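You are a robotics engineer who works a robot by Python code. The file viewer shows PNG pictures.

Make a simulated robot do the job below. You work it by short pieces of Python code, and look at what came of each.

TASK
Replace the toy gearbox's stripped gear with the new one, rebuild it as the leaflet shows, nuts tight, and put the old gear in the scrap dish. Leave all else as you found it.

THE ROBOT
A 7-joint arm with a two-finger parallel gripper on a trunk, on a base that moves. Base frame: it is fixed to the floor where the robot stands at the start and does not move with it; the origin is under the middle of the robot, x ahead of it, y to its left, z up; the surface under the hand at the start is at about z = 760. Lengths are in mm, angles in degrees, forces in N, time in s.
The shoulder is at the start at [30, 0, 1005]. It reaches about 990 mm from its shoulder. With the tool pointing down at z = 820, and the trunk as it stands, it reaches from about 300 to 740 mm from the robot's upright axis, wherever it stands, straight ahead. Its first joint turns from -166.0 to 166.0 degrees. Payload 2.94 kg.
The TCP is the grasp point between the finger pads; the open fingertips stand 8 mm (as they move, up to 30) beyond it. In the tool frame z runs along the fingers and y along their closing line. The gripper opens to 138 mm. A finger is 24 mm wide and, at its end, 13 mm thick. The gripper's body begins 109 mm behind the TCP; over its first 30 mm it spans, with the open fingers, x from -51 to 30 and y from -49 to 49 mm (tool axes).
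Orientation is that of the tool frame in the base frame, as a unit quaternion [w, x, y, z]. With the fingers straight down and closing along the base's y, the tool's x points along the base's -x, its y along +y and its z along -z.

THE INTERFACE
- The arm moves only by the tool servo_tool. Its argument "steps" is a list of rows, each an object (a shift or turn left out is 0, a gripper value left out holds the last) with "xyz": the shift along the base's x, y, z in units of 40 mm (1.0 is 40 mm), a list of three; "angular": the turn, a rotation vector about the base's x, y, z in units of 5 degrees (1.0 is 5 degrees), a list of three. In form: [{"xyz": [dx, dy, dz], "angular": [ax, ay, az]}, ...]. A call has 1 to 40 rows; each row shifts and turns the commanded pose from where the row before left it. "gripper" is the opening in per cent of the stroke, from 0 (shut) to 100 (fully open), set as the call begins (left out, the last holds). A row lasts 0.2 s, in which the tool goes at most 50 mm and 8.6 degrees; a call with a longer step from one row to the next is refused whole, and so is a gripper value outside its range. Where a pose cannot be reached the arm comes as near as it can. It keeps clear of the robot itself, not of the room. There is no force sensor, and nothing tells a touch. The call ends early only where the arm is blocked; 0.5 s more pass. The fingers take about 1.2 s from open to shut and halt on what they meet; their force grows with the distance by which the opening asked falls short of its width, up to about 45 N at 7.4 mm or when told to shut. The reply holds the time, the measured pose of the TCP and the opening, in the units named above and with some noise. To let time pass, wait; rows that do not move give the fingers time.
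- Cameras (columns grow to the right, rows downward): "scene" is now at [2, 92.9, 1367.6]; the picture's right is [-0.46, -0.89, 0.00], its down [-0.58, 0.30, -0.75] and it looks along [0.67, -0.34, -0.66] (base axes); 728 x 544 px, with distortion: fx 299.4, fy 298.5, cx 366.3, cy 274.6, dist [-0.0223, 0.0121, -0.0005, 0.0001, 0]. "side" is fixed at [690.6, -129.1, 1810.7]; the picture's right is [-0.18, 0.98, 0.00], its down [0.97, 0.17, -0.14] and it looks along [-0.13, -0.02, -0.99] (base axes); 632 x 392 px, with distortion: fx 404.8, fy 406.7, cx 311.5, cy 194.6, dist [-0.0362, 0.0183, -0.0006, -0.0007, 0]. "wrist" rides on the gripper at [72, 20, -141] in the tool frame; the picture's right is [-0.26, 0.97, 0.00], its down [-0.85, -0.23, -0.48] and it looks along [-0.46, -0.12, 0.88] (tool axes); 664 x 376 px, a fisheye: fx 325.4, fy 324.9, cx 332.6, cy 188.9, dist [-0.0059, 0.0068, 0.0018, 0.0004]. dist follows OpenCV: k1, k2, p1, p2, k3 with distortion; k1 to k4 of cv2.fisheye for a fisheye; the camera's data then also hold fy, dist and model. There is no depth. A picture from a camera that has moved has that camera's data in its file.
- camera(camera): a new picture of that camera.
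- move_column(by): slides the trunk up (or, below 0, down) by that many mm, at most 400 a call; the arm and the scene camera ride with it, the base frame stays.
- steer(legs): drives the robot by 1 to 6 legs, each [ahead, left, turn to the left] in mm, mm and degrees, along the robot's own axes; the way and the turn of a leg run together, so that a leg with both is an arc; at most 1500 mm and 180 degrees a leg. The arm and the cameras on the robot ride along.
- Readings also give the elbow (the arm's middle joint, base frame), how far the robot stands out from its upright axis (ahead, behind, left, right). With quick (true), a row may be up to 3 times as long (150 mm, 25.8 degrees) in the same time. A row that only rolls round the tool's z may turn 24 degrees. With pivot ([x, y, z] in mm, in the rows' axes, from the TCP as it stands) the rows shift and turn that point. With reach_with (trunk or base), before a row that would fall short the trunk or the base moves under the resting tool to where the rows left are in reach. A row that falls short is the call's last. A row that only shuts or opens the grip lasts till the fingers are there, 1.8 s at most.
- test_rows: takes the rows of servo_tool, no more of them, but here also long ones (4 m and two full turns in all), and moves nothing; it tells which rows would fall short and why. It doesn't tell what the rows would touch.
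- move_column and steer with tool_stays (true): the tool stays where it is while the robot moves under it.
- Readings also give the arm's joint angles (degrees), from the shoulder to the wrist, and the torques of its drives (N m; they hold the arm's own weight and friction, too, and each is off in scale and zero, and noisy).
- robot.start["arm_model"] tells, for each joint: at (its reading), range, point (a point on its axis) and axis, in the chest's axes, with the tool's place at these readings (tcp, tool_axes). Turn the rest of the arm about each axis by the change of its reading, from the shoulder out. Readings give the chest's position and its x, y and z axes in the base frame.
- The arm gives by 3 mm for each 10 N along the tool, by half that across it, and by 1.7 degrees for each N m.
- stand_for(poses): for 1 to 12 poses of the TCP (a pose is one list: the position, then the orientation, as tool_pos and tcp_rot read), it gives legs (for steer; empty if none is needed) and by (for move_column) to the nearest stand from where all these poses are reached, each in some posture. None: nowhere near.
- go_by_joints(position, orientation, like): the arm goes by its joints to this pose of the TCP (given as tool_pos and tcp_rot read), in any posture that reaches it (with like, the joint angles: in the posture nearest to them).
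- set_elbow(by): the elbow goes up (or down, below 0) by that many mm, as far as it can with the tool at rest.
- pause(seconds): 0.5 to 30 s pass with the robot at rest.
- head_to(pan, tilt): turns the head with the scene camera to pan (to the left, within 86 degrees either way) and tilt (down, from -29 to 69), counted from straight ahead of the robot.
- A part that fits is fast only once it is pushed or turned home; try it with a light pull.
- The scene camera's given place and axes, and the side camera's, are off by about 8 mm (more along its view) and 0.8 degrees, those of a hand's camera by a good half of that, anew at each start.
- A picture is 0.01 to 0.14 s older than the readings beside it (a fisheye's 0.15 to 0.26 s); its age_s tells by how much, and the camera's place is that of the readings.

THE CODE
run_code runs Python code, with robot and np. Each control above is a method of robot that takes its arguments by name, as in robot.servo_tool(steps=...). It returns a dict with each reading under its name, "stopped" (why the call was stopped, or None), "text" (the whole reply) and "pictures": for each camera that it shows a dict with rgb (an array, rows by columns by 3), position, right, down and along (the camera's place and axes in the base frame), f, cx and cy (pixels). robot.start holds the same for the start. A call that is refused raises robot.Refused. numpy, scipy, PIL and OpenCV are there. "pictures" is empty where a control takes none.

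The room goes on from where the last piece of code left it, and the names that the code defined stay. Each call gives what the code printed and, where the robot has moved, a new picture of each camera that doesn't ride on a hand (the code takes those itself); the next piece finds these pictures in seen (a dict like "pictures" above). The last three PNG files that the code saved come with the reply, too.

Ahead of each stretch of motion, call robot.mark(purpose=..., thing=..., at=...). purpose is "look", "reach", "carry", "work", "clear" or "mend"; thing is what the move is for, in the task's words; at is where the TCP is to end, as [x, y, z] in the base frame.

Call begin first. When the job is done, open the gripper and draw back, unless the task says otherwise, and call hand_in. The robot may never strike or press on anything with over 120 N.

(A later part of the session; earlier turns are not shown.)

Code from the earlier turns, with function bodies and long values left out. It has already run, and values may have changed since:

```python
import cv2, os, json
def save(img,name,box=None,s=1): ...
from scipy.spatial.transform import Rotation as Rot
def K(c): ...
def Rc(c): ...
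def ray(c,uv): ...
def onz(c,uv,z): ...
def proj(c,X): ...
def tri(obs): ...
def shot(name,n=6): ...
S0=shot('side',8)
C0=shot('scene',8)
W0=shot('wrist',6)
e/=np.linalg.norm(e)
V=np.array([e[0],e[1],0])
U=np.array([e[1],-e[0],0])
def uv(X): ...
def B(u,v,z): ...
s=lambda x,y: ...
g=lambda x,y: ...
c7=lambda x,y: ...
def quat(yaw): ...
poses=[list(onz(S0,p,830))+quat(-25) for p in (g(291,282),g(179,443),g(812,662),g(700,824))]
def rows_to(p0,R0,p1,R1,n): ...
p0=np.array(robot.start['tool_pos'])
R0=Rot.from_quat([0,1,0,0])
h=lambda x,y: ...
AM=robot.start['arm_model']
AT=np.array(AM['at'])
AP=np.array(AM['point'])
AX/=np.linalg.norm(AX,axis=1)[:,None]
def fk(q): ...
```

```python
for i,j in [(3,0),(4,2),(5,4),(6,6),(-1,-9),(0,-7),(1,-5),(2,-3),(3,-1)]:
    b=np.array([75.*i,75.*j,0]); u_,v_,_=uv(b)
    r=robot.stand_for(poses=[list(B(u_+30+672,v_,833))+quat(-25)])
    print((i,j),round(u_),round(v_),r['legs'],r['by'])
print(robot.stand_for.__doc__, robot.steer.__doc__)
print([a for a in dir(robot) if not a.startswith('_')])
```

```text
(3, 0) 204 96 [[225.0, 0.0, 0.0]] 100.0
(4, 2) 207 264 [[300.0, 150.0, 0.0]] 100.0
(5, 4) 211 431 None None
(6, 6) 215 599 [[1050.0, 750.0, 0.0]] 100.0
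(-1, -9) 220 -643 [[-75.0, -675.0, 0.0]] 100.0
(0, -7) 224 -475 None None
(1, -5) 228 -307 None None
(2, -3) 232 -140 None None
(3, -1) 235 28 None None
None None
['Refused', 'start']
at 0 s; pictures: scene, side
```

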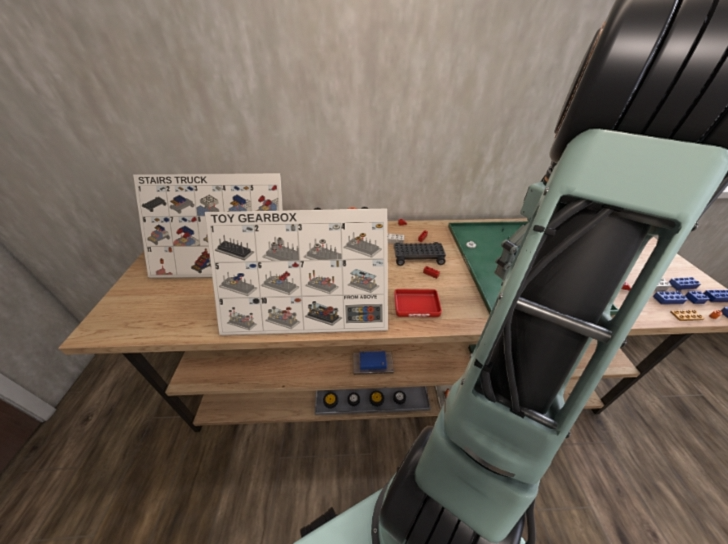

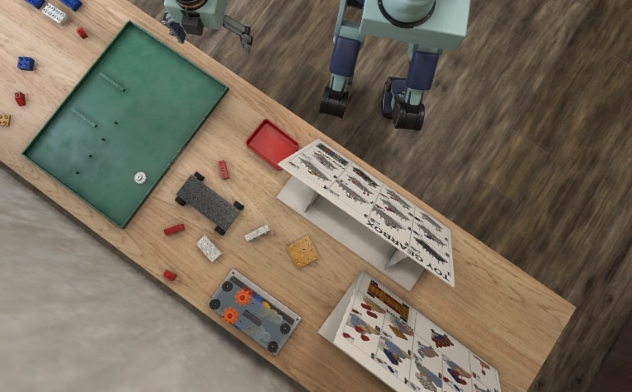

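```python
tgt=B(215,105,0); th=np.radians(-25.25)
a=Rot.from_euler('z',-th/2).apply(tgt)/np.sinc(th/2/np.pi)
print(tgt,a)
robot.mark(purpose='reach',thing='toy gearbox',at=[float(x) for x in B(503,-318,1085)])
r=robot.move_column(by=115); print(r['text'])
r=robot.steer(legs=[[float(a[0]),float(a[1]),-25.25]]); print(r['text'])
last=r
print(uv(np.array(r['robot x, y, heading'])))
W1=shot('wrist',4); save(W1,'a.png',None,2)
```

```text
[239.2   3.3   0. ] [234.6  55.9   0. ]
time_s: 1.9
tool_pos: [287.5, -422.3, 1086.4]
tcp_rot: [0.0, -0.001, 1.0, 0.0]
gripper_width: 138.1
joint angles: [62.8, 19.9, 5.3, 90.2, -1.9, 70.0, -57.1]
joint torques: [0.15, -12.74, 0.78, -6.31, -0.03, 0.09, 0.04]
elbow: [104.2, -136.7, 1447.3]
trunk travel left (down, up): [-340.0, 114.0]
robot x, y, heading: [1.2, 1.0, 0.2]
stands out: [338.0, 283.0, 283.0, 516.0]
chest position: [-0.1, -0.7, 1118.7]
chest axes: [[1.0, 0.0, 0.0], [0.0, 1.0, 0.0], [0.0, 0.0, 1.0]]
head pan, tilt: [-27.2, 41.0]
time_s: 3.9
tool_pos: [319.9, -500.2, 1086.7]
tcp_rot: [0.001, 0.215, 0.977, 0.0]
gripper_width: 138.1
joint angles: [62.8, 19.9, 5.3, 90.2, -1.9, 70.1, -57.1]
joint torques: [0.01, -12.64, 0.84, -6.18, -0.1, 0.01, 0.11]
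elbow: [275.9, -162.6, 1444.7]
trunk travel left (down, up): [-339.0, 115.0]
robot x, y, heading: [234.8, 1.2, -25.0]
stands out: [339.0, 283.0, 283.0, 516.0]
chest position: [237.8, 3.8, 1118.7]
chest axes: [[0.907, -0.4211, -0.0002], [0.4211, 0.907, 0.0], [0.0002, 0.0, 1.0]]
head pan, tilt: [-27.2, 41.0]
[211.9 101.2 -25. ]
at 4 s; pictures: scene, side, a.png
```

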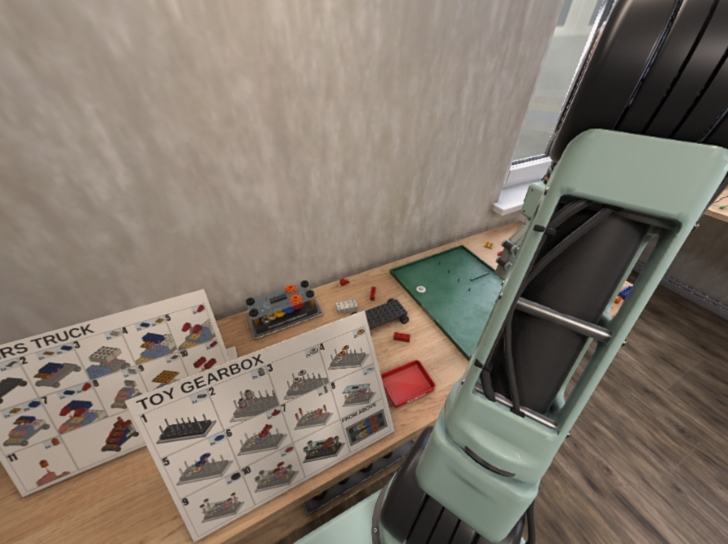

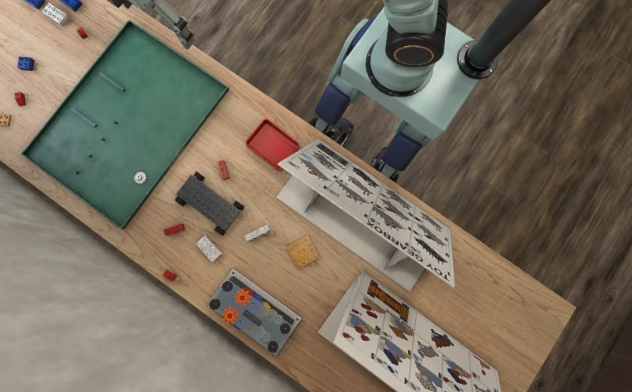

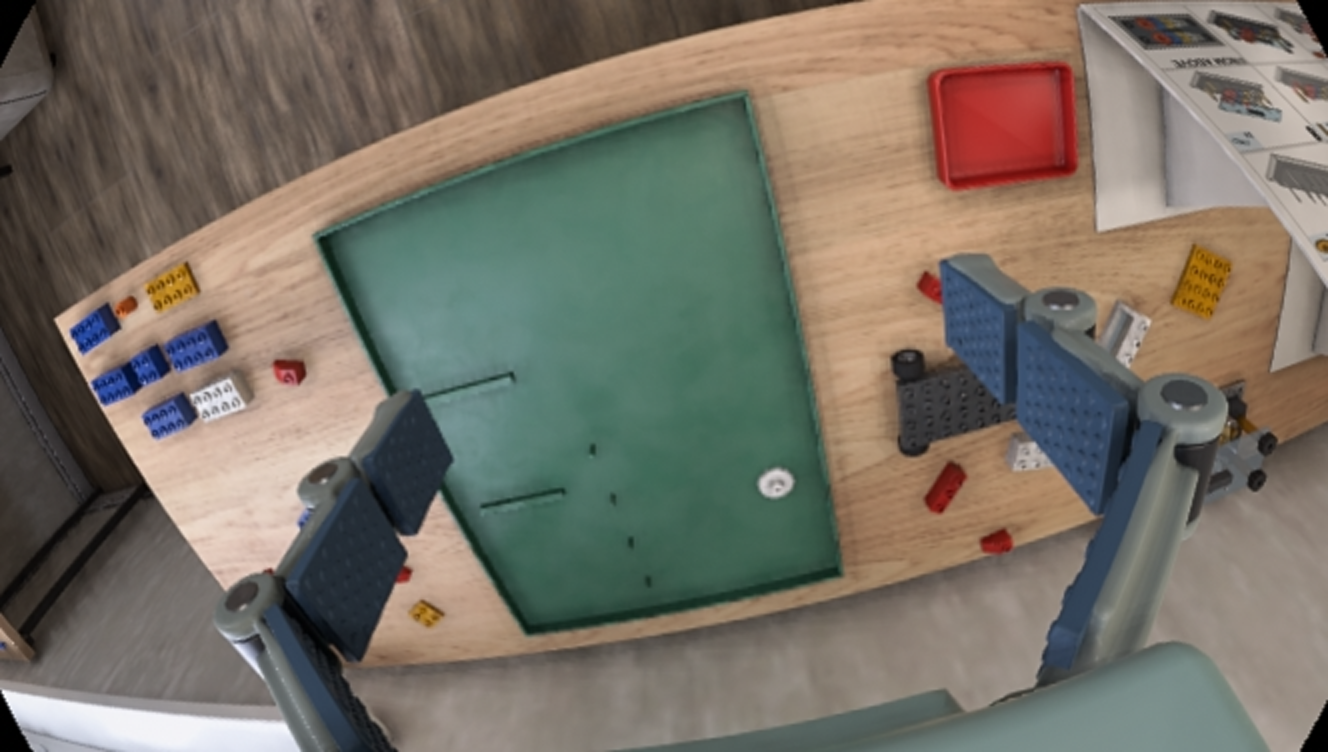

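```python
C1=shot('scene',10)
def rectify(c,O,ex,ey,w,h,s):
    xs,ys=np.meshgrid(np.arange(int(w*s))/s,np.arange(int(h*s))/s)
    X=O+xs[...,None]*ex+ys[...,None]*ey
    m=proj(c,X.reshape(-1,3)).reshape(xs.shape+(2,)).astype(np.float32)
    return cv2.remap(c['rgb'],m[...,0],m[...,1],cv2.INTER_CUBIC)
ey=B(431,434,773)-B(578.6,434,1032); L=np.linalg.norm(ey); ey/=L
img=rectify(C1,B(578.6,444,1032)-ey*10,-V,ey,435,L+20,3.5)
img=np.clip(img*1.0+1.2*(img*1.0-cv2.GaussianBlur(img,(0,0),6)),0,255).astype(np.uint8)
save(img,'a.png')
save(C1,'b.png',(235,270,335,350),12)
```

```text
at 4 s; pictures: a.png, b.png
```

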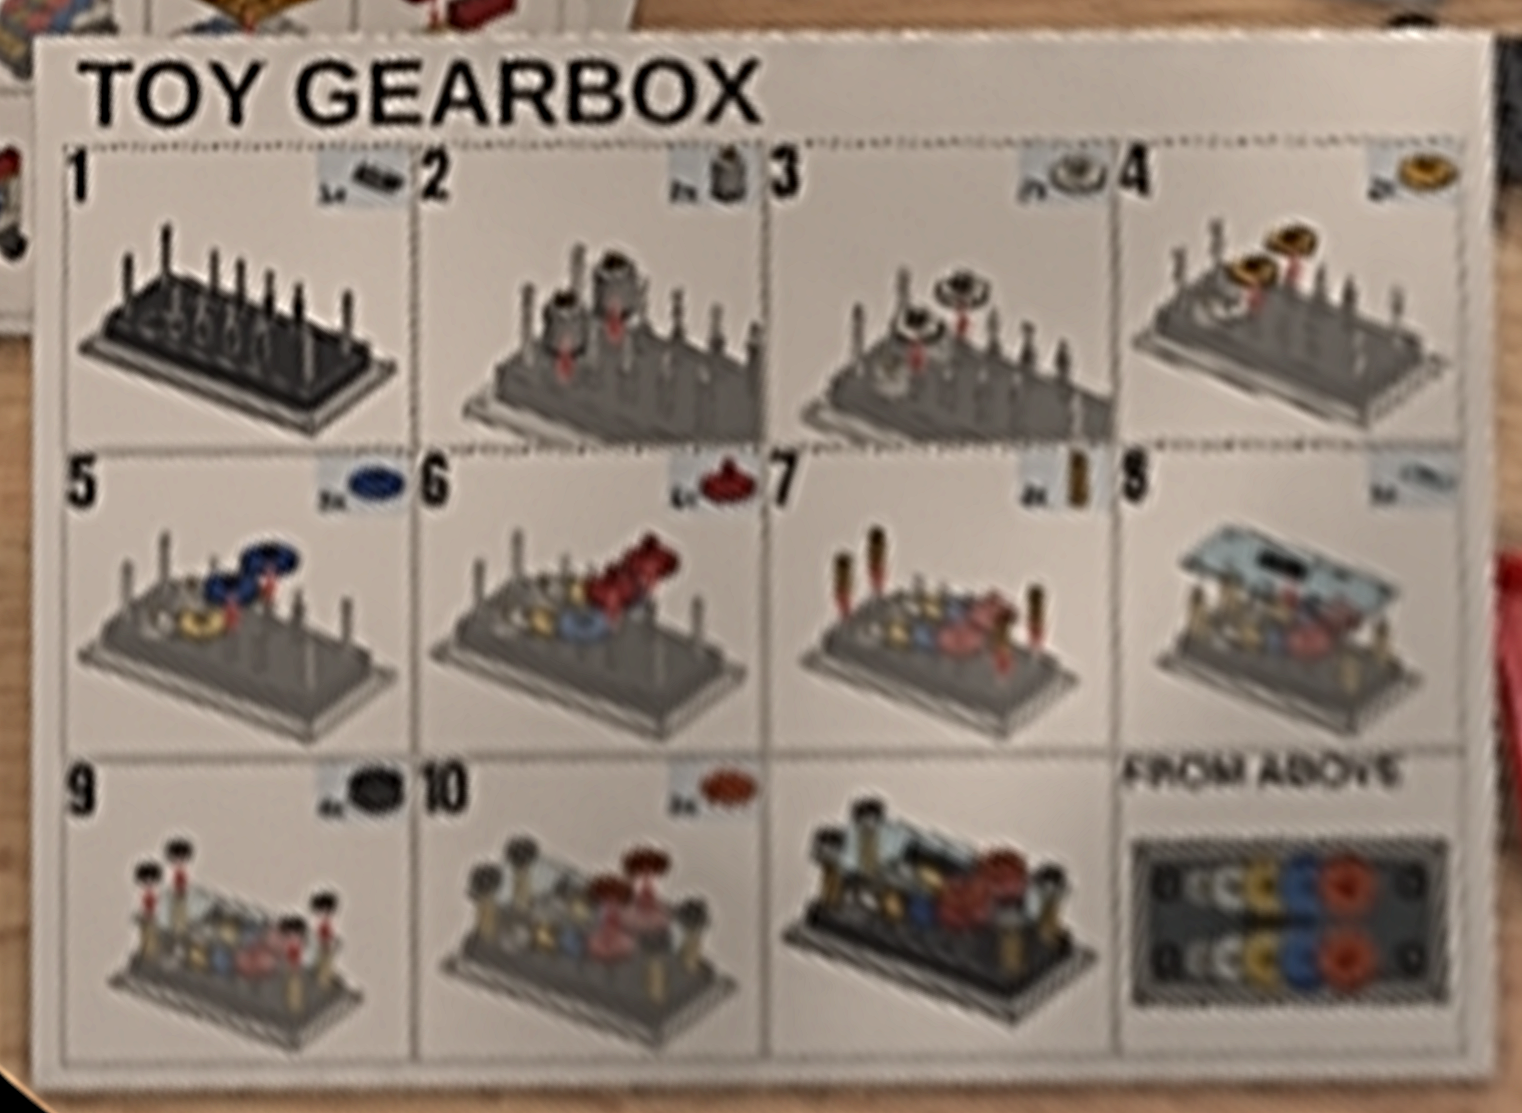

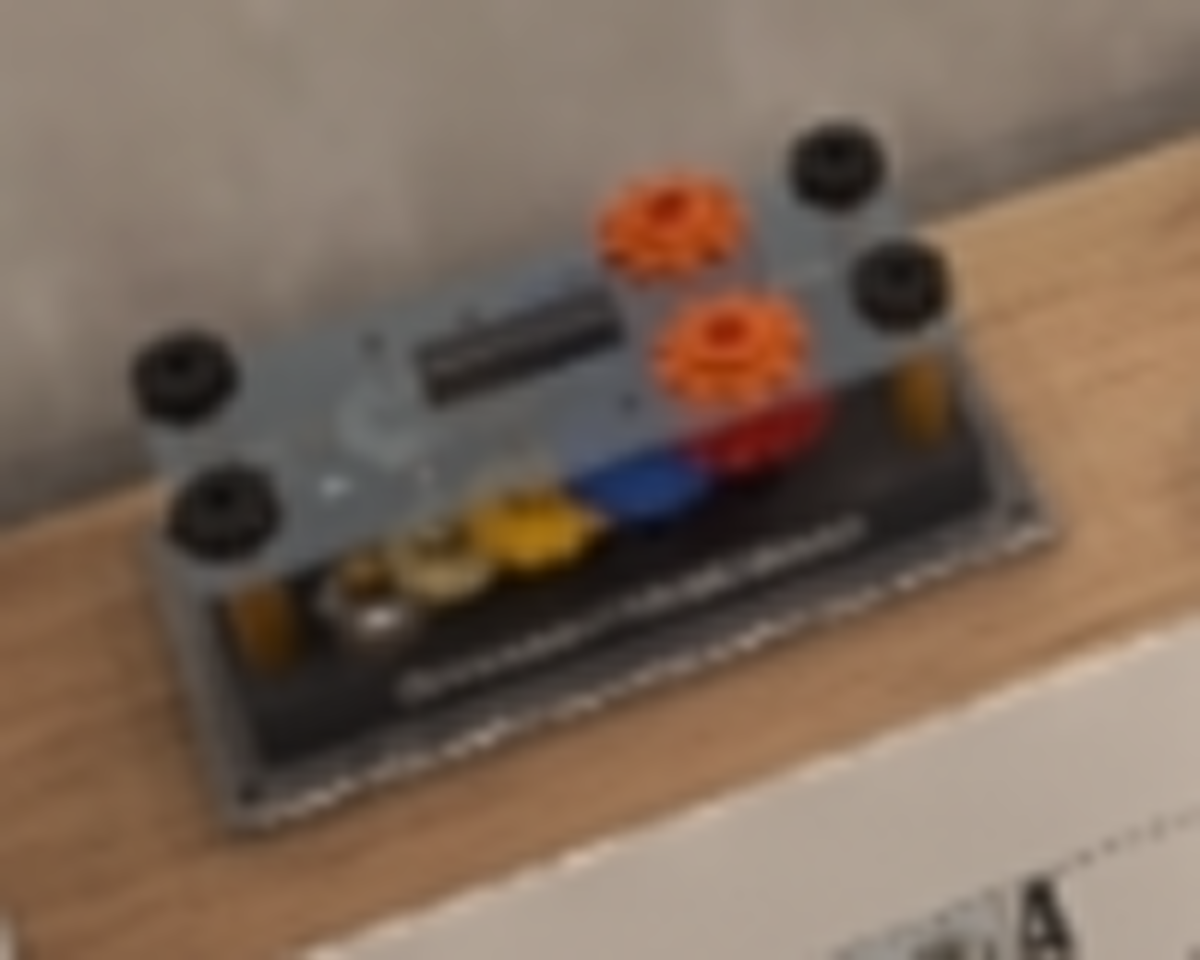

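```python
k=lambda x,y:(235+(x+.5)/12-.5,270+(y+.5)/12-.5)
for n,a,b in [('nutNR',g(291,282),k(900,275)),('nutFR',g(179,443),k(836,155)),('nutNL',g(812,662),k(224,500)),('nutFL',g(700,824),k(185,366)),('wheelN',g(428,385),k(728,330)),('wheelF',g(314,546),k(668,203)),
 ('screwR',g(344,160),k(1020,510)),('screwL',g(921,580),k(252,790)),('handleL',g(590,622),k(420,360))]:
    X,r=tri([(S0,a),(C1,b)]); print(n,X,uv(X),r)
print(tri([(W1,(775.5/2-.25,483/2-.25)),(W0,(275.3,315.3))]))
X=tri([(W1,(775.5/2-.25,483/2-.25)),(S0,(139.7,177.3)),(C1,(421,289))]);print(X,uv(X[0]))
# wrist camera in tool frame
def qR(q): return Rot.from_quat([q[1],q[2],q[3],q[0]])
for c,r in ((W0,robot.start),(W1,last)):
    R=qR(r['tcp_rot']); print(R.inv().apply(c['position']-r['tool_pos']), np.round(R.inv().as_matrix()@Rc(c),4).tolist())
print(robot.camera(camera='wrist').keys())
print(os.listdir('.'))
```

```text
nutNR [ 803.1 -309.4  857. ] [858.4  62.7 857. ] [array([-0.7, -0.6]), array([-0.7,  0.2])]
nutFR [ 847.6 -329.6  857.8] [907.2  63.5 857.8] [array([-0.7, -0.7]), array([-0.7,  0.2])]
nutNL [ 872.2 -159.9  857.8] [857.1 227.4 857.8] [array([-0.6, -0.5]), array([-0.7,  0.2])]
nutFL [ 916.1 -180.6  857.8] [905.6 227.4 857.8] [array([-0.7, -0.5]), array([-0.7,  0.2])]
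wheelN [ 822.  -269.7  857.5] [858.5 106.7 857.5] [array([-0.7, -0.7]), array([-0.8,  0.2])]
wheelF [ 866.2 -290.   859.5] [907.1 107.2 859.5] [array([-0.7, -0.6]), array([-0.7,  0.2])]
screwR [ 777.  -315.   783.3] [837.1  46.6 783.3] [array([-0.5, -0.4]), array([-0.5,  0.2])]
screwL [ 860.  -136.7  782.4] [836.1 243.2 782.4] [array([-0.5, -0.4]), array([-0.6,  0.2])]
handleL [ 872.5 -217.1  857.9] [881.8 175.8 857.9] [array([-0.6, -0.5]), array([-0.6,  0.2])]
(array([ 595.4, -605.4,  772.4]), [array([ 0.8, -0. ]), array([-0.9, -0.3])])
(array([ 583.6, -601.7,  782.9]), [array([-0.4, -1.5]), array([-0.4, -0.6]), array([-0.8, -0.6])]) [ 784.6 -295.3  782.9]
[  73.8   20.1 -143.2] [[-0.2651, -0.8469, -0.4609], [0.9643, -0.2338, -0.1251], [-0.0018, -0.4775, 0.8786]]
[  71.8   18.1 -142. ] [[-0.2645, -0.8494, -0.4568], [0.9644, -0.2322, -0.1267], [0.0015, -0.4739, 0.8805]]
dict_keys(['stopped', 'text', 'taken', 'pictures'])
['now.json', '.link', '.new', 'a.png', '.mark', 'c.png', '.shown', 'printed.txt', 'pics', 'b.png']
at 4 s; pictures: none, as the robot has not moved
```

```python
np.set_printoptions(suppress=True,precision=2,linewidth=170)
ps=[robot.camera(camera='wrist')['pictures']['wrist'] for i in range(8)]
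for p in ps: print(p['position'],np.round(p['along'],4).tolist(),np.round(p['right'],4).tolist(),p['age_s'])
print(np.std([p['rgb'].astype(float) for p in ps],0).mean())
def T(q): return qR(q)
r=robot.test_rows(steps=[{'xyz':[0,0,0]}]); print(r)
```

```text
[ 262.  -453.6 1228.6] [0.3631, -0.3071, -0.8797] [0.6449, 0.7643, -0.0006] 0.212
[ 262.  -453.6 1228.6] [0.3631, -0.3071, -0.8797] [0.6449, 0.7643, -0.0006] 0.212
[ 262.  -453.6 1228.6] [0.3631, -0.3071, -0.8797] [0.6449, 0.7643, -0.0006] 0.212
[ 262.  -453.6 1228.6] [0.3631, -0.3071, -0.8797] [0.6449, 0.7643, -0.0006] 0.212
[ 262.  -453.6 1228.6] [0.3631, -0.3071, -0.8797] [0.6449, 0.7643, -0.0006] 0.212
[ 262.  -453.6 1228.6] [0.3631, -0.3071, -0.8797] [0.6449, 0.7643, -0.0006] 0.212
[ 262.  -453.6 1228.6] [0.3631, -0.3071, -0.8797] [0.6449, 0.7643, -0.0006] 0.212
[ 262.  -453.6 1228.6] [0.3631, -0.3071, -0.8797] [0.6449, 0.7643, -0.0006] 0.212
4.431073634812968
{'stopped': None, 'text': 'every row is in reach', 'every row is in reach': '', 'pictures': {}}
at 4 s; pictures: scene, side
```

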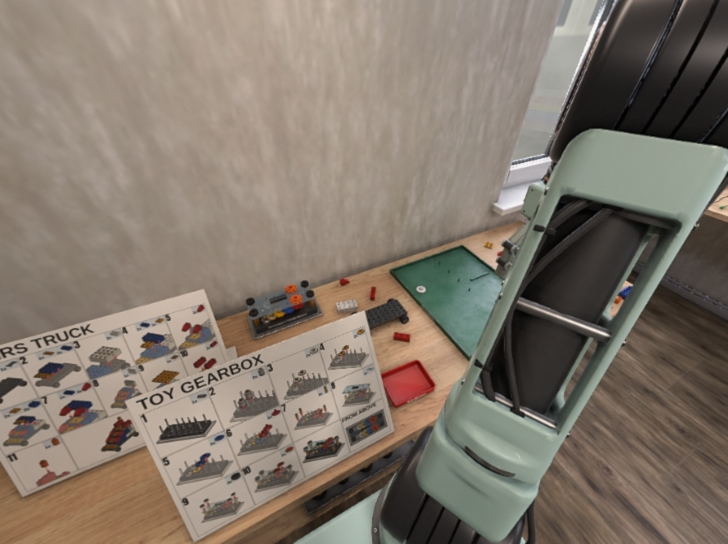

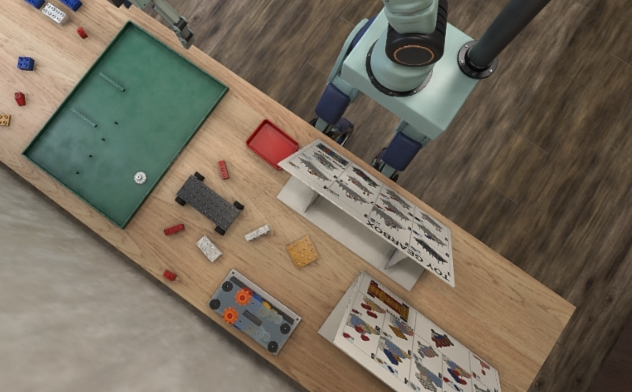

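```python
def hp(img):
    gI=cv2.cvtColor(img,cv2.COLOR_RGB2GRAY).astype(np.float32)
    return cv2.GaussianBlur(gI,(0,0),1.5)-cv2.GaussianBlur(gI,(0,0),8)
def ncc(a,b): a=a-a.mean();b=b-b.mean();return (a*b).sum()/np.sqrt((a*a).sum()*(b*b).sum())
for uw in range(960,1100,10):
    O=B(uw,500,1400)
    a=hp(rectify(C0,O,-V,np.array([0,0,-1.]),800,400,0.3)); b=hp(rectify(C1,O,-V,np.array([0,0,-1.]),800,400,0.3))
    O=B(uw,50,1150)
    c=hp(rectify(S0,O,-V,np.array([0,0,-1.]),450,330,0.3)); d=hp(rectify(C1,O,-V,np.array([0,0,-1.]),450,330,0.3))
    print(uw,round(ncc(a,b),3),round(ncc(c,d),3))
for n,obs in [('truck TR',[(S0,s(802,822)),(C1,(204.5,289.5)),(C0,h(560,347))]),]:
    X,r=tri(obs); print(n,uv(X),r)
print('truck BR',uv(onz(S0,s(868,652),772)),'stand back',uv(onz(S0,s(764,798),765)), 'gb stand',uv(onz(S0,s(664,471),765)),uv(onz(S0,s(987,698),765)))
save(W0,'a.png',(0,180,664,376),2)
save(S0,'b.png',(150,0,270,60),9)
```

```text
960 0.49 0.063
970 0.553 0.076
980 0.591 0.189
990 0.608 0.181
1000 0.606 0.004
1010 0.588 -0.093
1020 0.558 -0.085
1030 0.525 -0.053
1040 0.488 -0.023
1050 0.452 0.005
1060 0.417 0.035
1070 0.385 0.061
1080 0.359 0.065
1090 0.317 0.063
truck TR [ 792.84  303.59 1031.03] [array([-2.6, -1.7]), array([-1.6, -0.1]), array([-1. ,  0.2])]
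truck BR [648.51 310.51 772.  ] stand back [834.19 307.87 765.  ] gb stand [617.75  21.41 765.  ] [614.88 441.41 765.  ]
at 4 s; pictures: a.png, b.png
```

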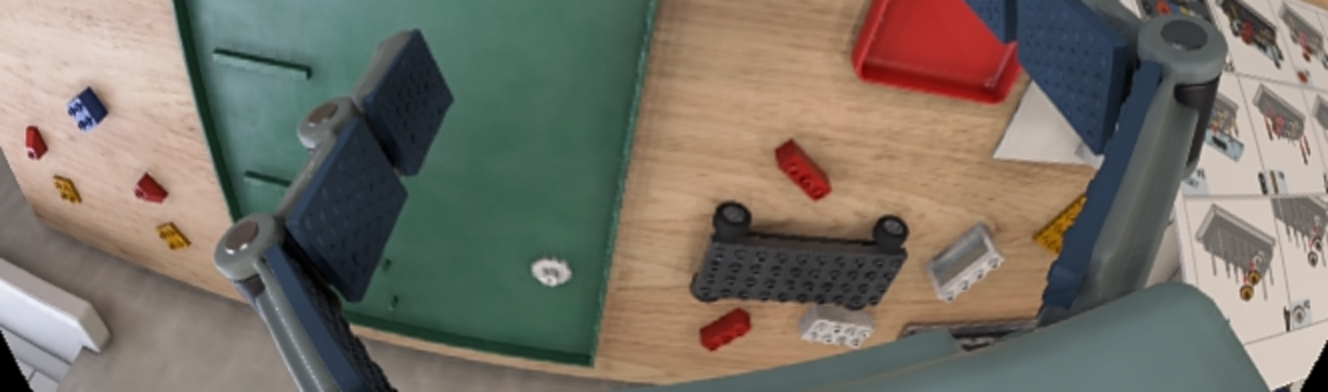

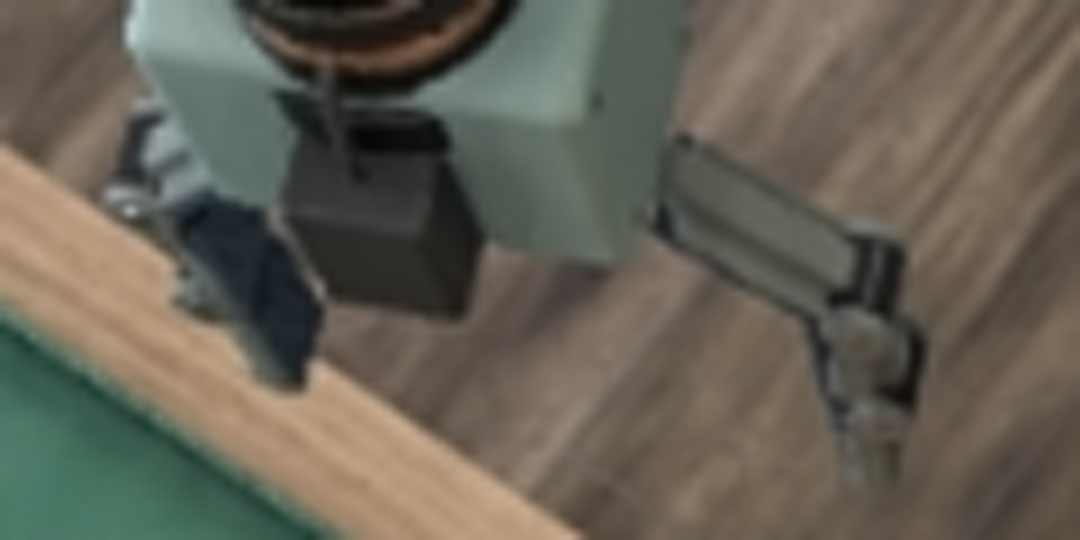

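```python
YAW0=-25.25
RT=Rot.from_euler('z',YAW0,degrees=True)   # table frame -> base
U=RT.apply([1,0,0]);V=RT.apply([0,1,0])
RD=Rot.from_quat([0,1,0,0])
def Rtool(psi): return Rot.from_euler('z',psi,degrees=True)*RD   # in table frame
def meas(r):
    p=RT.inv().apply(r['tool_pos']); R=RT.inv()*qR(r['tcp_rot']); return p,R
def psi_of(R):
    x=R.apply([-1,0,0]); return np.degrees(np.arctan2(x[1],x[0]))
p,R=meas(last); CMD=np.r_[p,psi_of(R)]
print(CMD,last['tool_pos'],last['tcp_rot'])
LOG=[]
def plan(wps,v=45.,w=8.,rad=25.,acc=3,start=None):
    # wps: list of (u,v,z,psi[,vmax]); rounded corners, eased ends
    P=[np.array(CMD if start is None else start,float)]+[np.array(x[:4],float) for x in wps]
    vm=[(x[4] if len(x)>4 else v) for x in wps]
    pts=[P[0]];vv=[]
    def add(a,b,vx,n=30):
        for t in np.linspace(0,1,n+1)[1:]: pts.append(a+(b-a)*t);vv.append(vx)
    cur=P[0]
    for i in range(1,len(P)):
        if i<len(P)-1:
            l1=np.linalg.norm((P[i]-P[i-1])[:3]);l2=np.linalg.norm((P[i+1]-P[i])[:3])
            rr=min(rad,.45*l1,.45*l2)
            a=P[i]+(P[i-1]-P[i])*(rr/max(l1,1e-6));b=P[i]+(P[i+1]-P[i])*(rr/max(l2,1e-6))
            add(cur,a,vm[i-1],60)
            for t in np.linspace(0,1,21)[1:]:
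                pts.append((1-t)**2*a+2*t*(1-t)*P[i]+t*t*b);vv.append(max(min(vm[i-1],vm[i]),min(22,max(vm[i-1],vm[i]))))
            cur=b
        else: add(cur,P[i],vm[i-1],60)
    pts=np.array(pts);d=np.diff(pts,axis=0);dl=np.linalg.norm(d[:,:3],axis=1);da=np.abs(d[:,3])
    pure=dl.sum()<3
    ds=np.maximum(np.maximum(dl,da*(45/w)),1e-9)
    vl=np.minimum(45.,np.array(vv)*ds/np.maximum(dl,1e-9))
    sp=np.r_[0,np.minimum(vl[:-1],vl[1:]),0.]; A=45./acc
    for i in range(1,len(sp)): sp[i]=min(sp[i],np.sqrt(sp[i-1]**2+2*A*ds[i-1]))
    for i in range(len(sp)-2,-1,-1): sp[i]=min(sp[i],np.sqrt(sp[i+1]**2+2*A*ds[i]))
    t=np.r_[0,np.cumsum(2*ds/np.maximum(sp[:-1]+sp[1:],1e-6))]
    n=max(1,int(np.ceil(t[-1]-0.05)));ts=np.linspace(0,t[-1],n+1)
    return np.array([np.interp(ts,t,pts[:,j]) for j in range(4)]).T
def torows(Q):
    d=np.diff(Q,axis=0)
    return [{'xyz':[float(x) for x in RT.apply(k[:3])/40],'angular':[0.,0.,float(k[3]/5)]} for k in d]
GRIP=100.
def report(r):
    p,R=meas(r); e=(R*Rtool(CMD[3]).inv()).as_rotvec(degrees=True)
    print('t',r['time_s'],'cmd',CMD,'err',p-CMD[:3],'rot',e,'w',r['gripper_width'],'stop',r['stopped'],'\n   q',r['joint angles'],'tq',r['joint torques'])
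def send(Q,grip=None,quiet=False):
    global CMD,last,GRIP
    rows=torows(Q)
    for i in range(0,len(rows),40):
        kw={}
        if grip is not None and i==0: GRIP=float(np.clip(grip/138.*100,0,100)); kw['gripper']=GRIP
        r=robot.servo_tool(steps=rows[i:i+40],**kw); last=r
        CMD=Q[min(i+40,len(rows))].copy()
        LOG.append((CMD.copy(),{k:v for k,v in r.items() if k!='pictures'}))
        if not quiet or r['stopped']: report(r)
        if r['stopped']: print(r['text']); raise RuntimeError('stopped')
    return r
def go(wps,grip=None,quiet=False,**kw): return send(plan(wps,**kw),grip,quiet)
def grip(w,quiet=False): return send(np.array([CMD,CMD]),w,quiet)
def test(wps,**kw): print(robot.test_rows(steps=torows(plan(wps,**kw))[:40])['text'])
def mark(purpose,thing,p): robot.mark(purpose=purpose,thing=thing,at=[round(float(x),1) for x in RT.apply(np.array(p[:3],float))])
VIEWS={}
def look(name,n=6):
    c=shot('wrist',n); c['cmd']=CMD.copy(); c['p'],c['R']=meas(last); c['w']=last['gripper_width']; c['q']=last['joint angles']; VIEWS[name]=c; return c
look('w1')
wp=[(770,-60,1000,10)]
print(plan(wp)); test(wp)
mark('reach','near orange wheel',(858,107,875))
r=go(wp,grip=52); print(r['pictures'].keys())
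c=look('w2'); save(c,'a.png',None,2.2)
print(c['R'].inv().apply(RT.inv().apply(c['position'])-c['p']))
```

```text
[ 502.7  -315.95 1086.7     0.43] [319.9, -500.2, 1086.7] [0.001, 0.215, 0.977, 0.0]
[[ 502.7  -315.95 1086.7     0.43]
 [ 507.57 -311.29 1085.12    0.6 ]
 [ 521.96 -297.51 1080.45    1.12]
 [ 545.93 -274.56 1072.68    1.98]
 [ 575.97 -245.79 1062.93    3.05]
 [ 606.16 -216.88 1053.14    4.13]
 [ 636.35 -187.97 1043.35    5.21]
 [ 666.54 -159.07 1033.56    6.3 ]
 [ 696.73 -130.16 1023.77    7.38]
 [ 726.77 -101.39 1014.02    8.45]
 [ 750.74  -78.44 1006.25    9.31]
 [ 765.14  -64.66 1001.58    9.83]
 [ 770.    -60.   1000.     10.  ]]
every row is in reach
t 6.7 cmd [ 770.  -60. 1000.   10.] err [ 0.05 -1.83 -1.9 ] rot [-0.03  0.11 -0.38] w 51.9 stop None 
   q [27.0, 33.8, 13.5, 84.0, -8.6, 63.2, -21.0] tq [0.46, -14.81, 1.98, -5.73, 0.06, -0.04, 0.05]
dict_keys([])
[  72.7    19.78 -142.86]
at 7 s; pictures: scene, side, a.png
```

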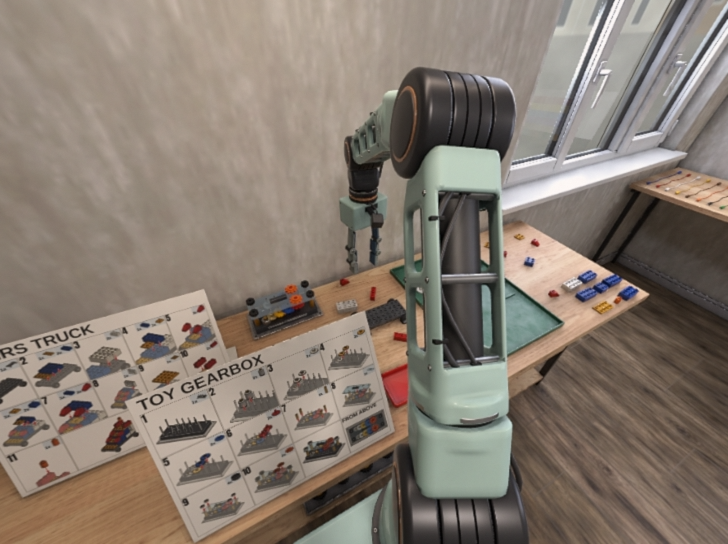

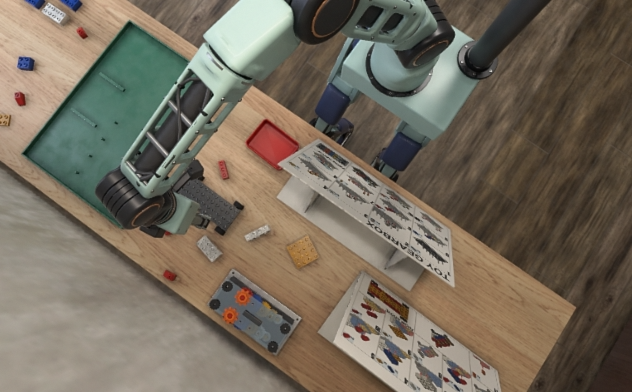

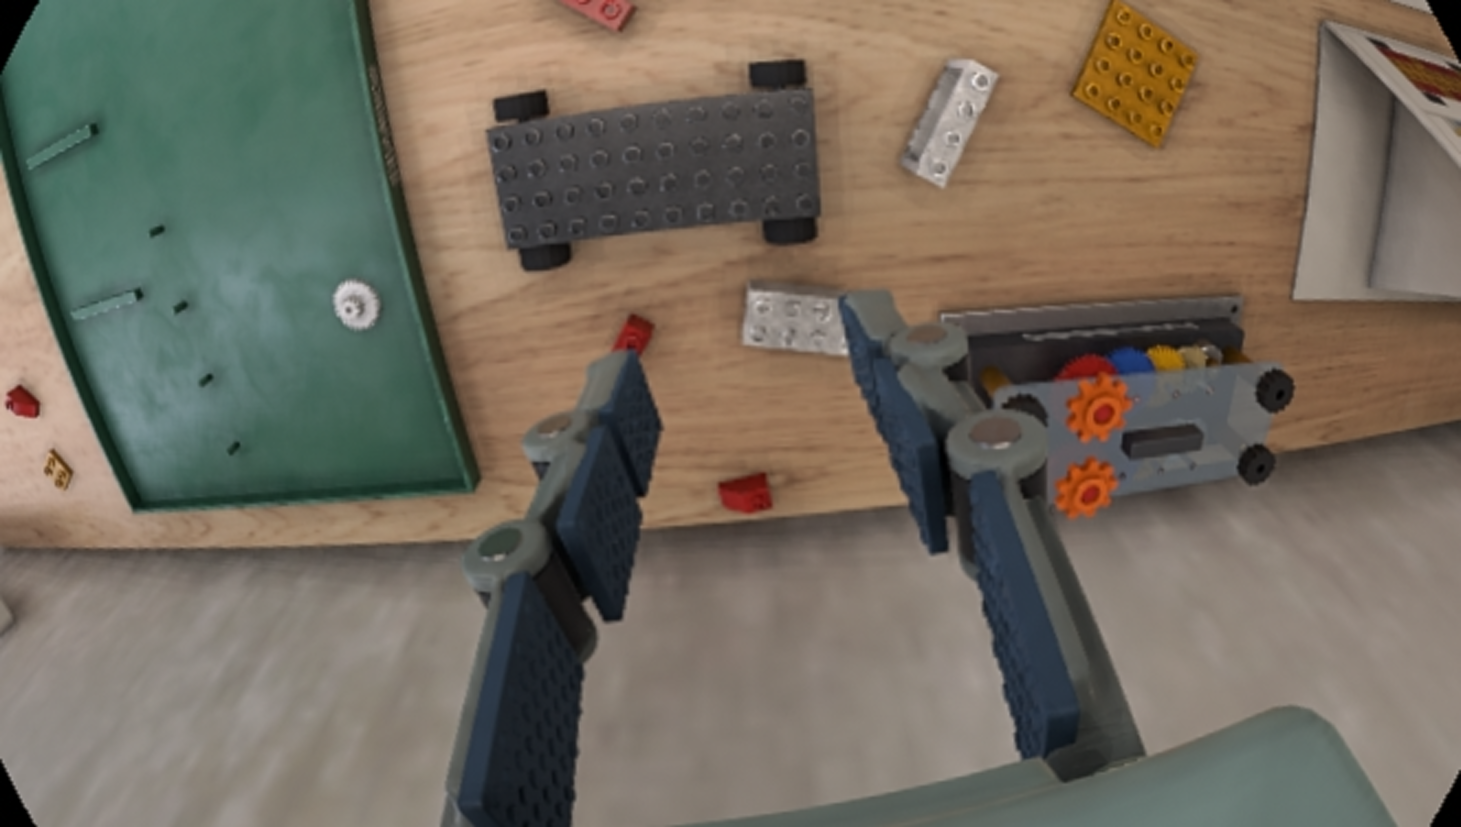

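```python
S2=shot('side',4);C2=shot('scene',6)
def overlay(c,pts,box,s,lines=(),name='a.png',col=(0,255,0),gain=1.):
    img=c['rgb'][box[1]:box[3],box[0]:box[2]]
    img=cv2.resize(img,None,fx=s,fy=s,interpolation=cv2.INTER_CUBIC)
    if gain!=1: img=(255*(img/255.)**(1/gain)).astype(np.uint8)
    f=lambda X:((proj(c,X).reshape(-1,2)-np.array(box[:2])+.5)*s-.5)
    for X in pts:
        q=f(X)[0]; cv2.circle(img,(int(round(q[0])),int(round(q[1]))),3,col,-1)
    for Ln in lines:
        q=f(Ln); cv2.polylines(img,[np.round(q*16).astype(np.int32)],False,col,1,cv2.LINE_AA,4)
    if name: save(img,name)
    return img
p,R=meas(last)
tb=lambda X:RT.apply(p+R.apply(np.array(X,float)))
box=lambda x0,x1,y0,y1,z:tb([[x0,y0,z],[x1,y0,z],[x1,y1,z],[x0,y1,z],[x0,y0,z]])
cir=lambda r,z:tb([[r*np.cos(a),r*np.sin(a),z] for a in np.linspace(0,2*np.pi,40)])
ls=[box(-51,30,-49,49,-109),box(-51,30,-49,49,-139),cir(75,-170)]
overlay(C2,[tb([0,0,0]),tb([72,20,-141]),tb([0,0,-272])],(320,110,420,280),6,ls,'a.png')
overlay(S2,[tb([0,0,0]),tb([72,20,-141]),tb([0,0,-272])],(85,150,215,260),8,ls,'b.png')
save(c,'c.png',(420,120,610,250),7)
```

```text
at 7 s; pictures: a.png, b.png, c.png
```

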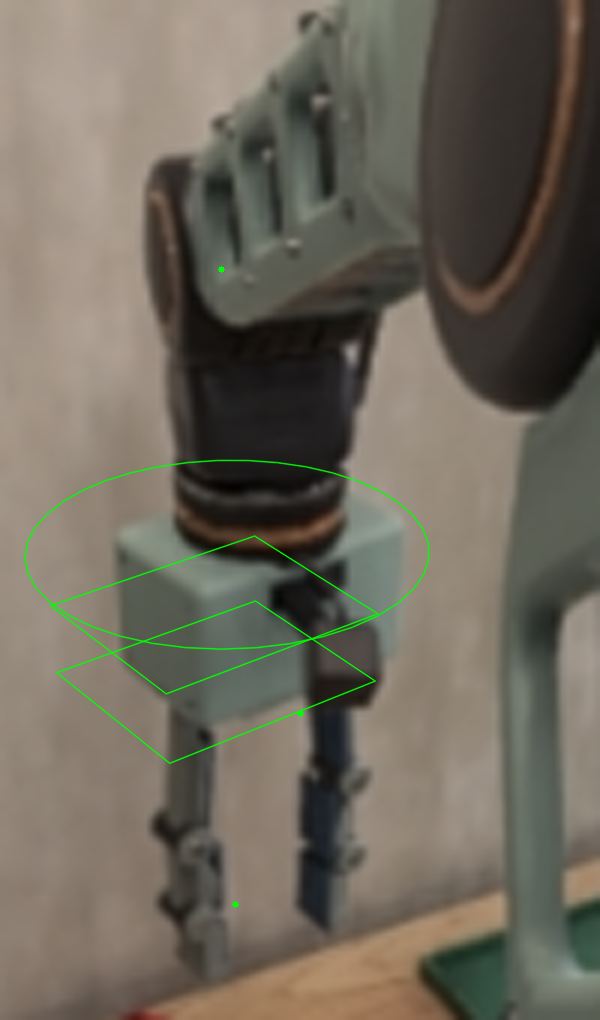

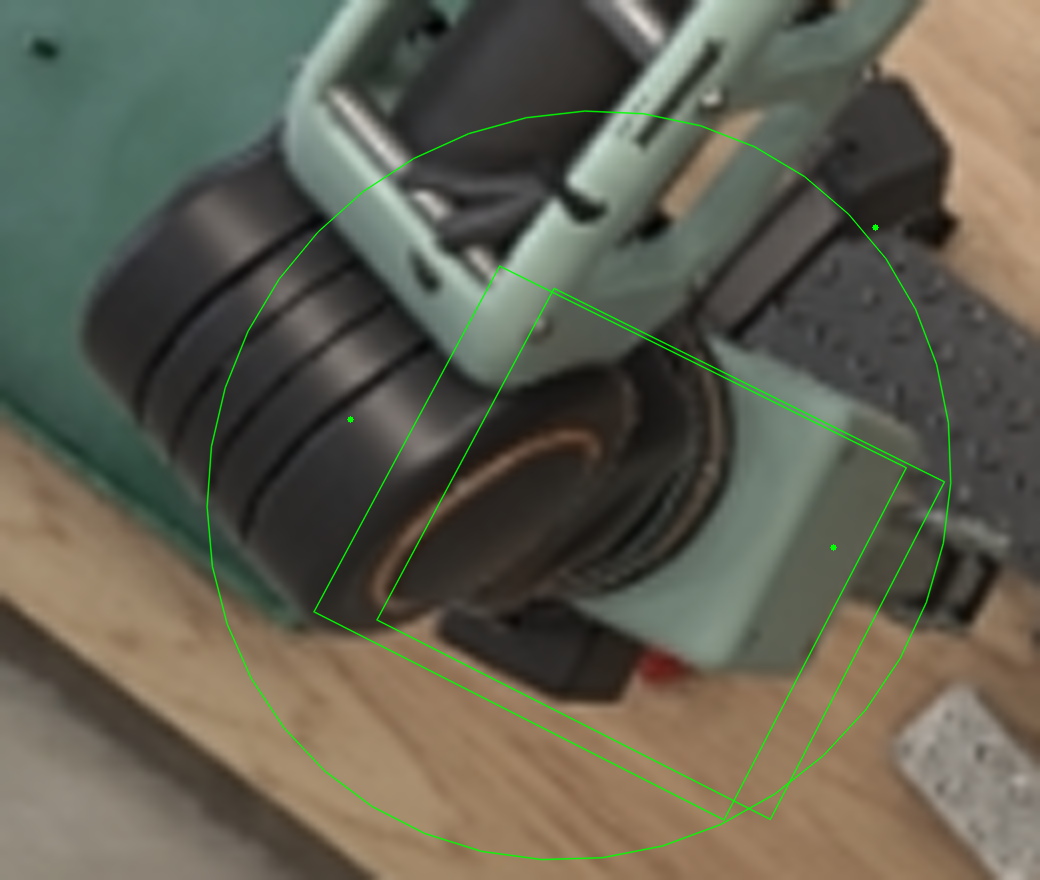

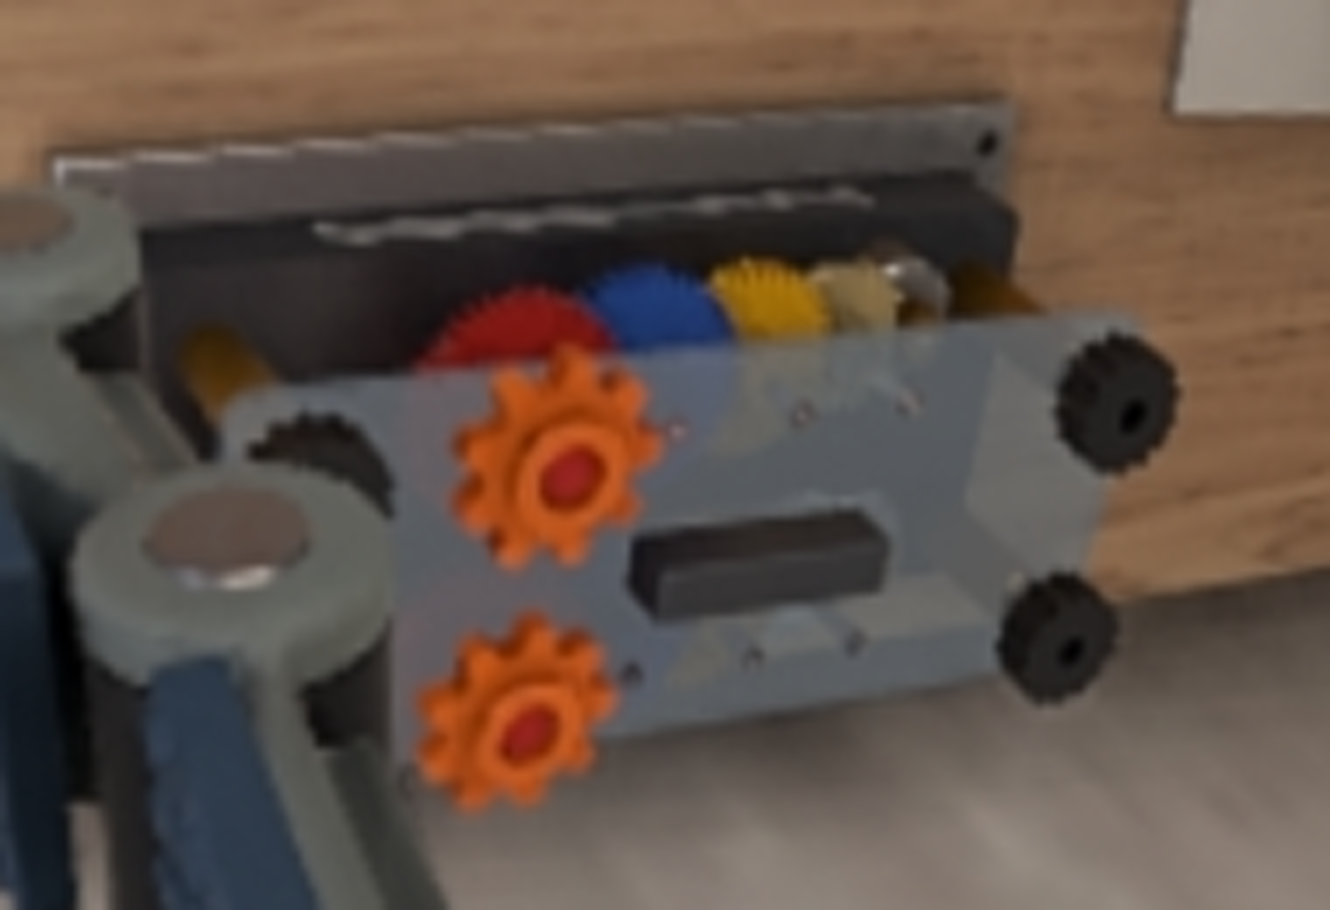

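```python
r=go([(838,85,955,25)])
c=look('w3'); save(c,'a.png',None,2.2)
print(c['R'].inv().apply(RT.inv().apply(c['position'])-c['p']))
```

```text
t 8.6 cmd [838.  85. 955.  25.] err [-1.34 -0.43 -0.9 ] rot [ 0.1   0.05 -0.32] w 51.9 stop None 
   q [13.4, 43.8, 18.4, 75.3, -14.0, 63.1, -17.9] tq [0.56, -16.68, 2.65, -5.56, 0.05, -0.06, -0.01]
[  72.01   20.96 -140.76]
at 9 s; pictures: scene, side, a.png
```

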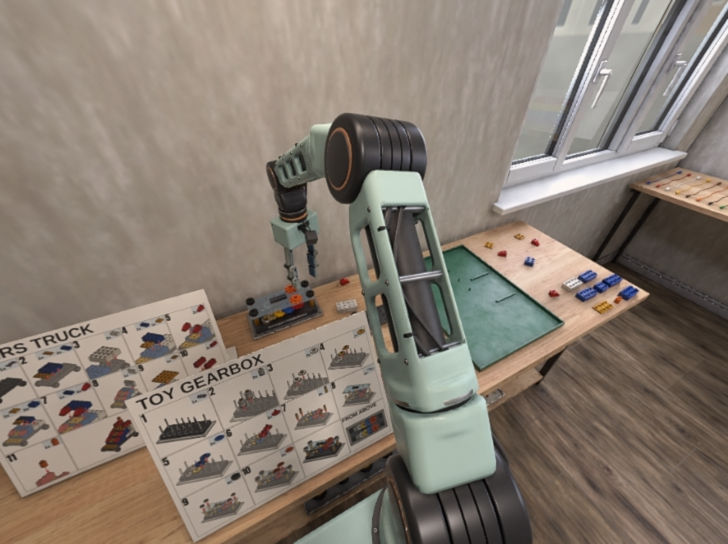

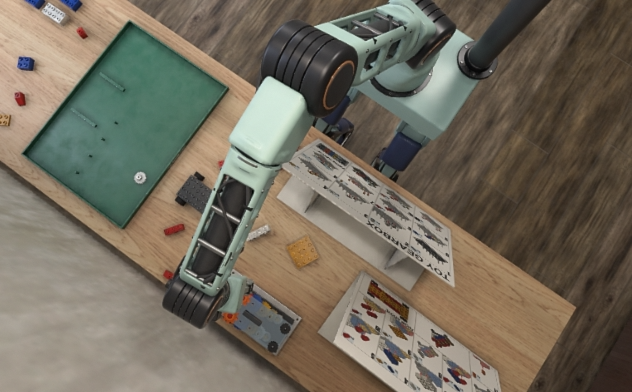

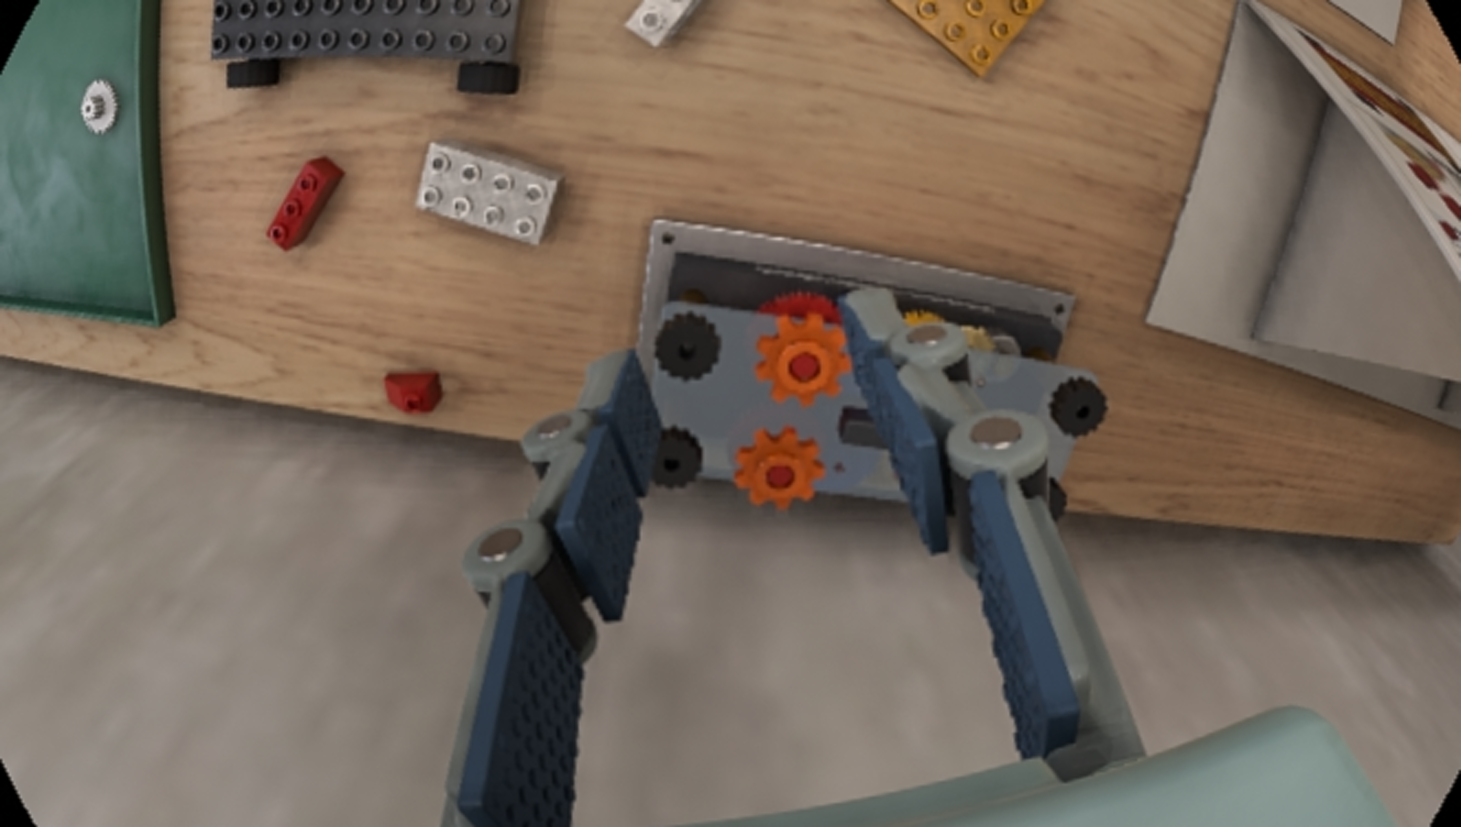

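```python
def zoom(c,box,s,name,gain=1.,grid=10):
    img=(c['rgb'] if isinstance(c,dict) else c)[box[1]:box[3],box[0]:box[2]]
    img=cv2.resize(img,None,fx=s,fy=s,interpolation=cv2.INTER_CUBIC)
    if gain!=1: img=(255*(img/255.)**(1/gain)).astype(np.uint8)
    if grid:
        for x in range((box[0]//grid+1)*grid,box[2],grid):
            X=int((x-box[0]+.5)*s); cv2.line(img,(X,0),(X,8),(255,255,0),1); cv2.putText(img,str(x),(X-12,20),0,.4,(255,255,0),1)
        for y in range((box[1]//grid+1)*grid,box[3],grid):
            Y=int((y-box[1]+.5)*s); cv2.line(img,(0,Y),(8,Y),(255,255,0),1); cv2.putText(img,str(y),(10,Y+4),0,.4,(255,255,0),1)
    if name: save(img,name)
    return img
zoom(VIEWS['w2'],(230,120,460,300),6,'a.png',1.5)
zoom(W1,(140,180,250,340),7,'b.png',1.5)
zoom(W1,(460,115,620,275),7,'c.png',1.5)
```

```text
at 9 s; pictures: a.png, b.png, c.png
```

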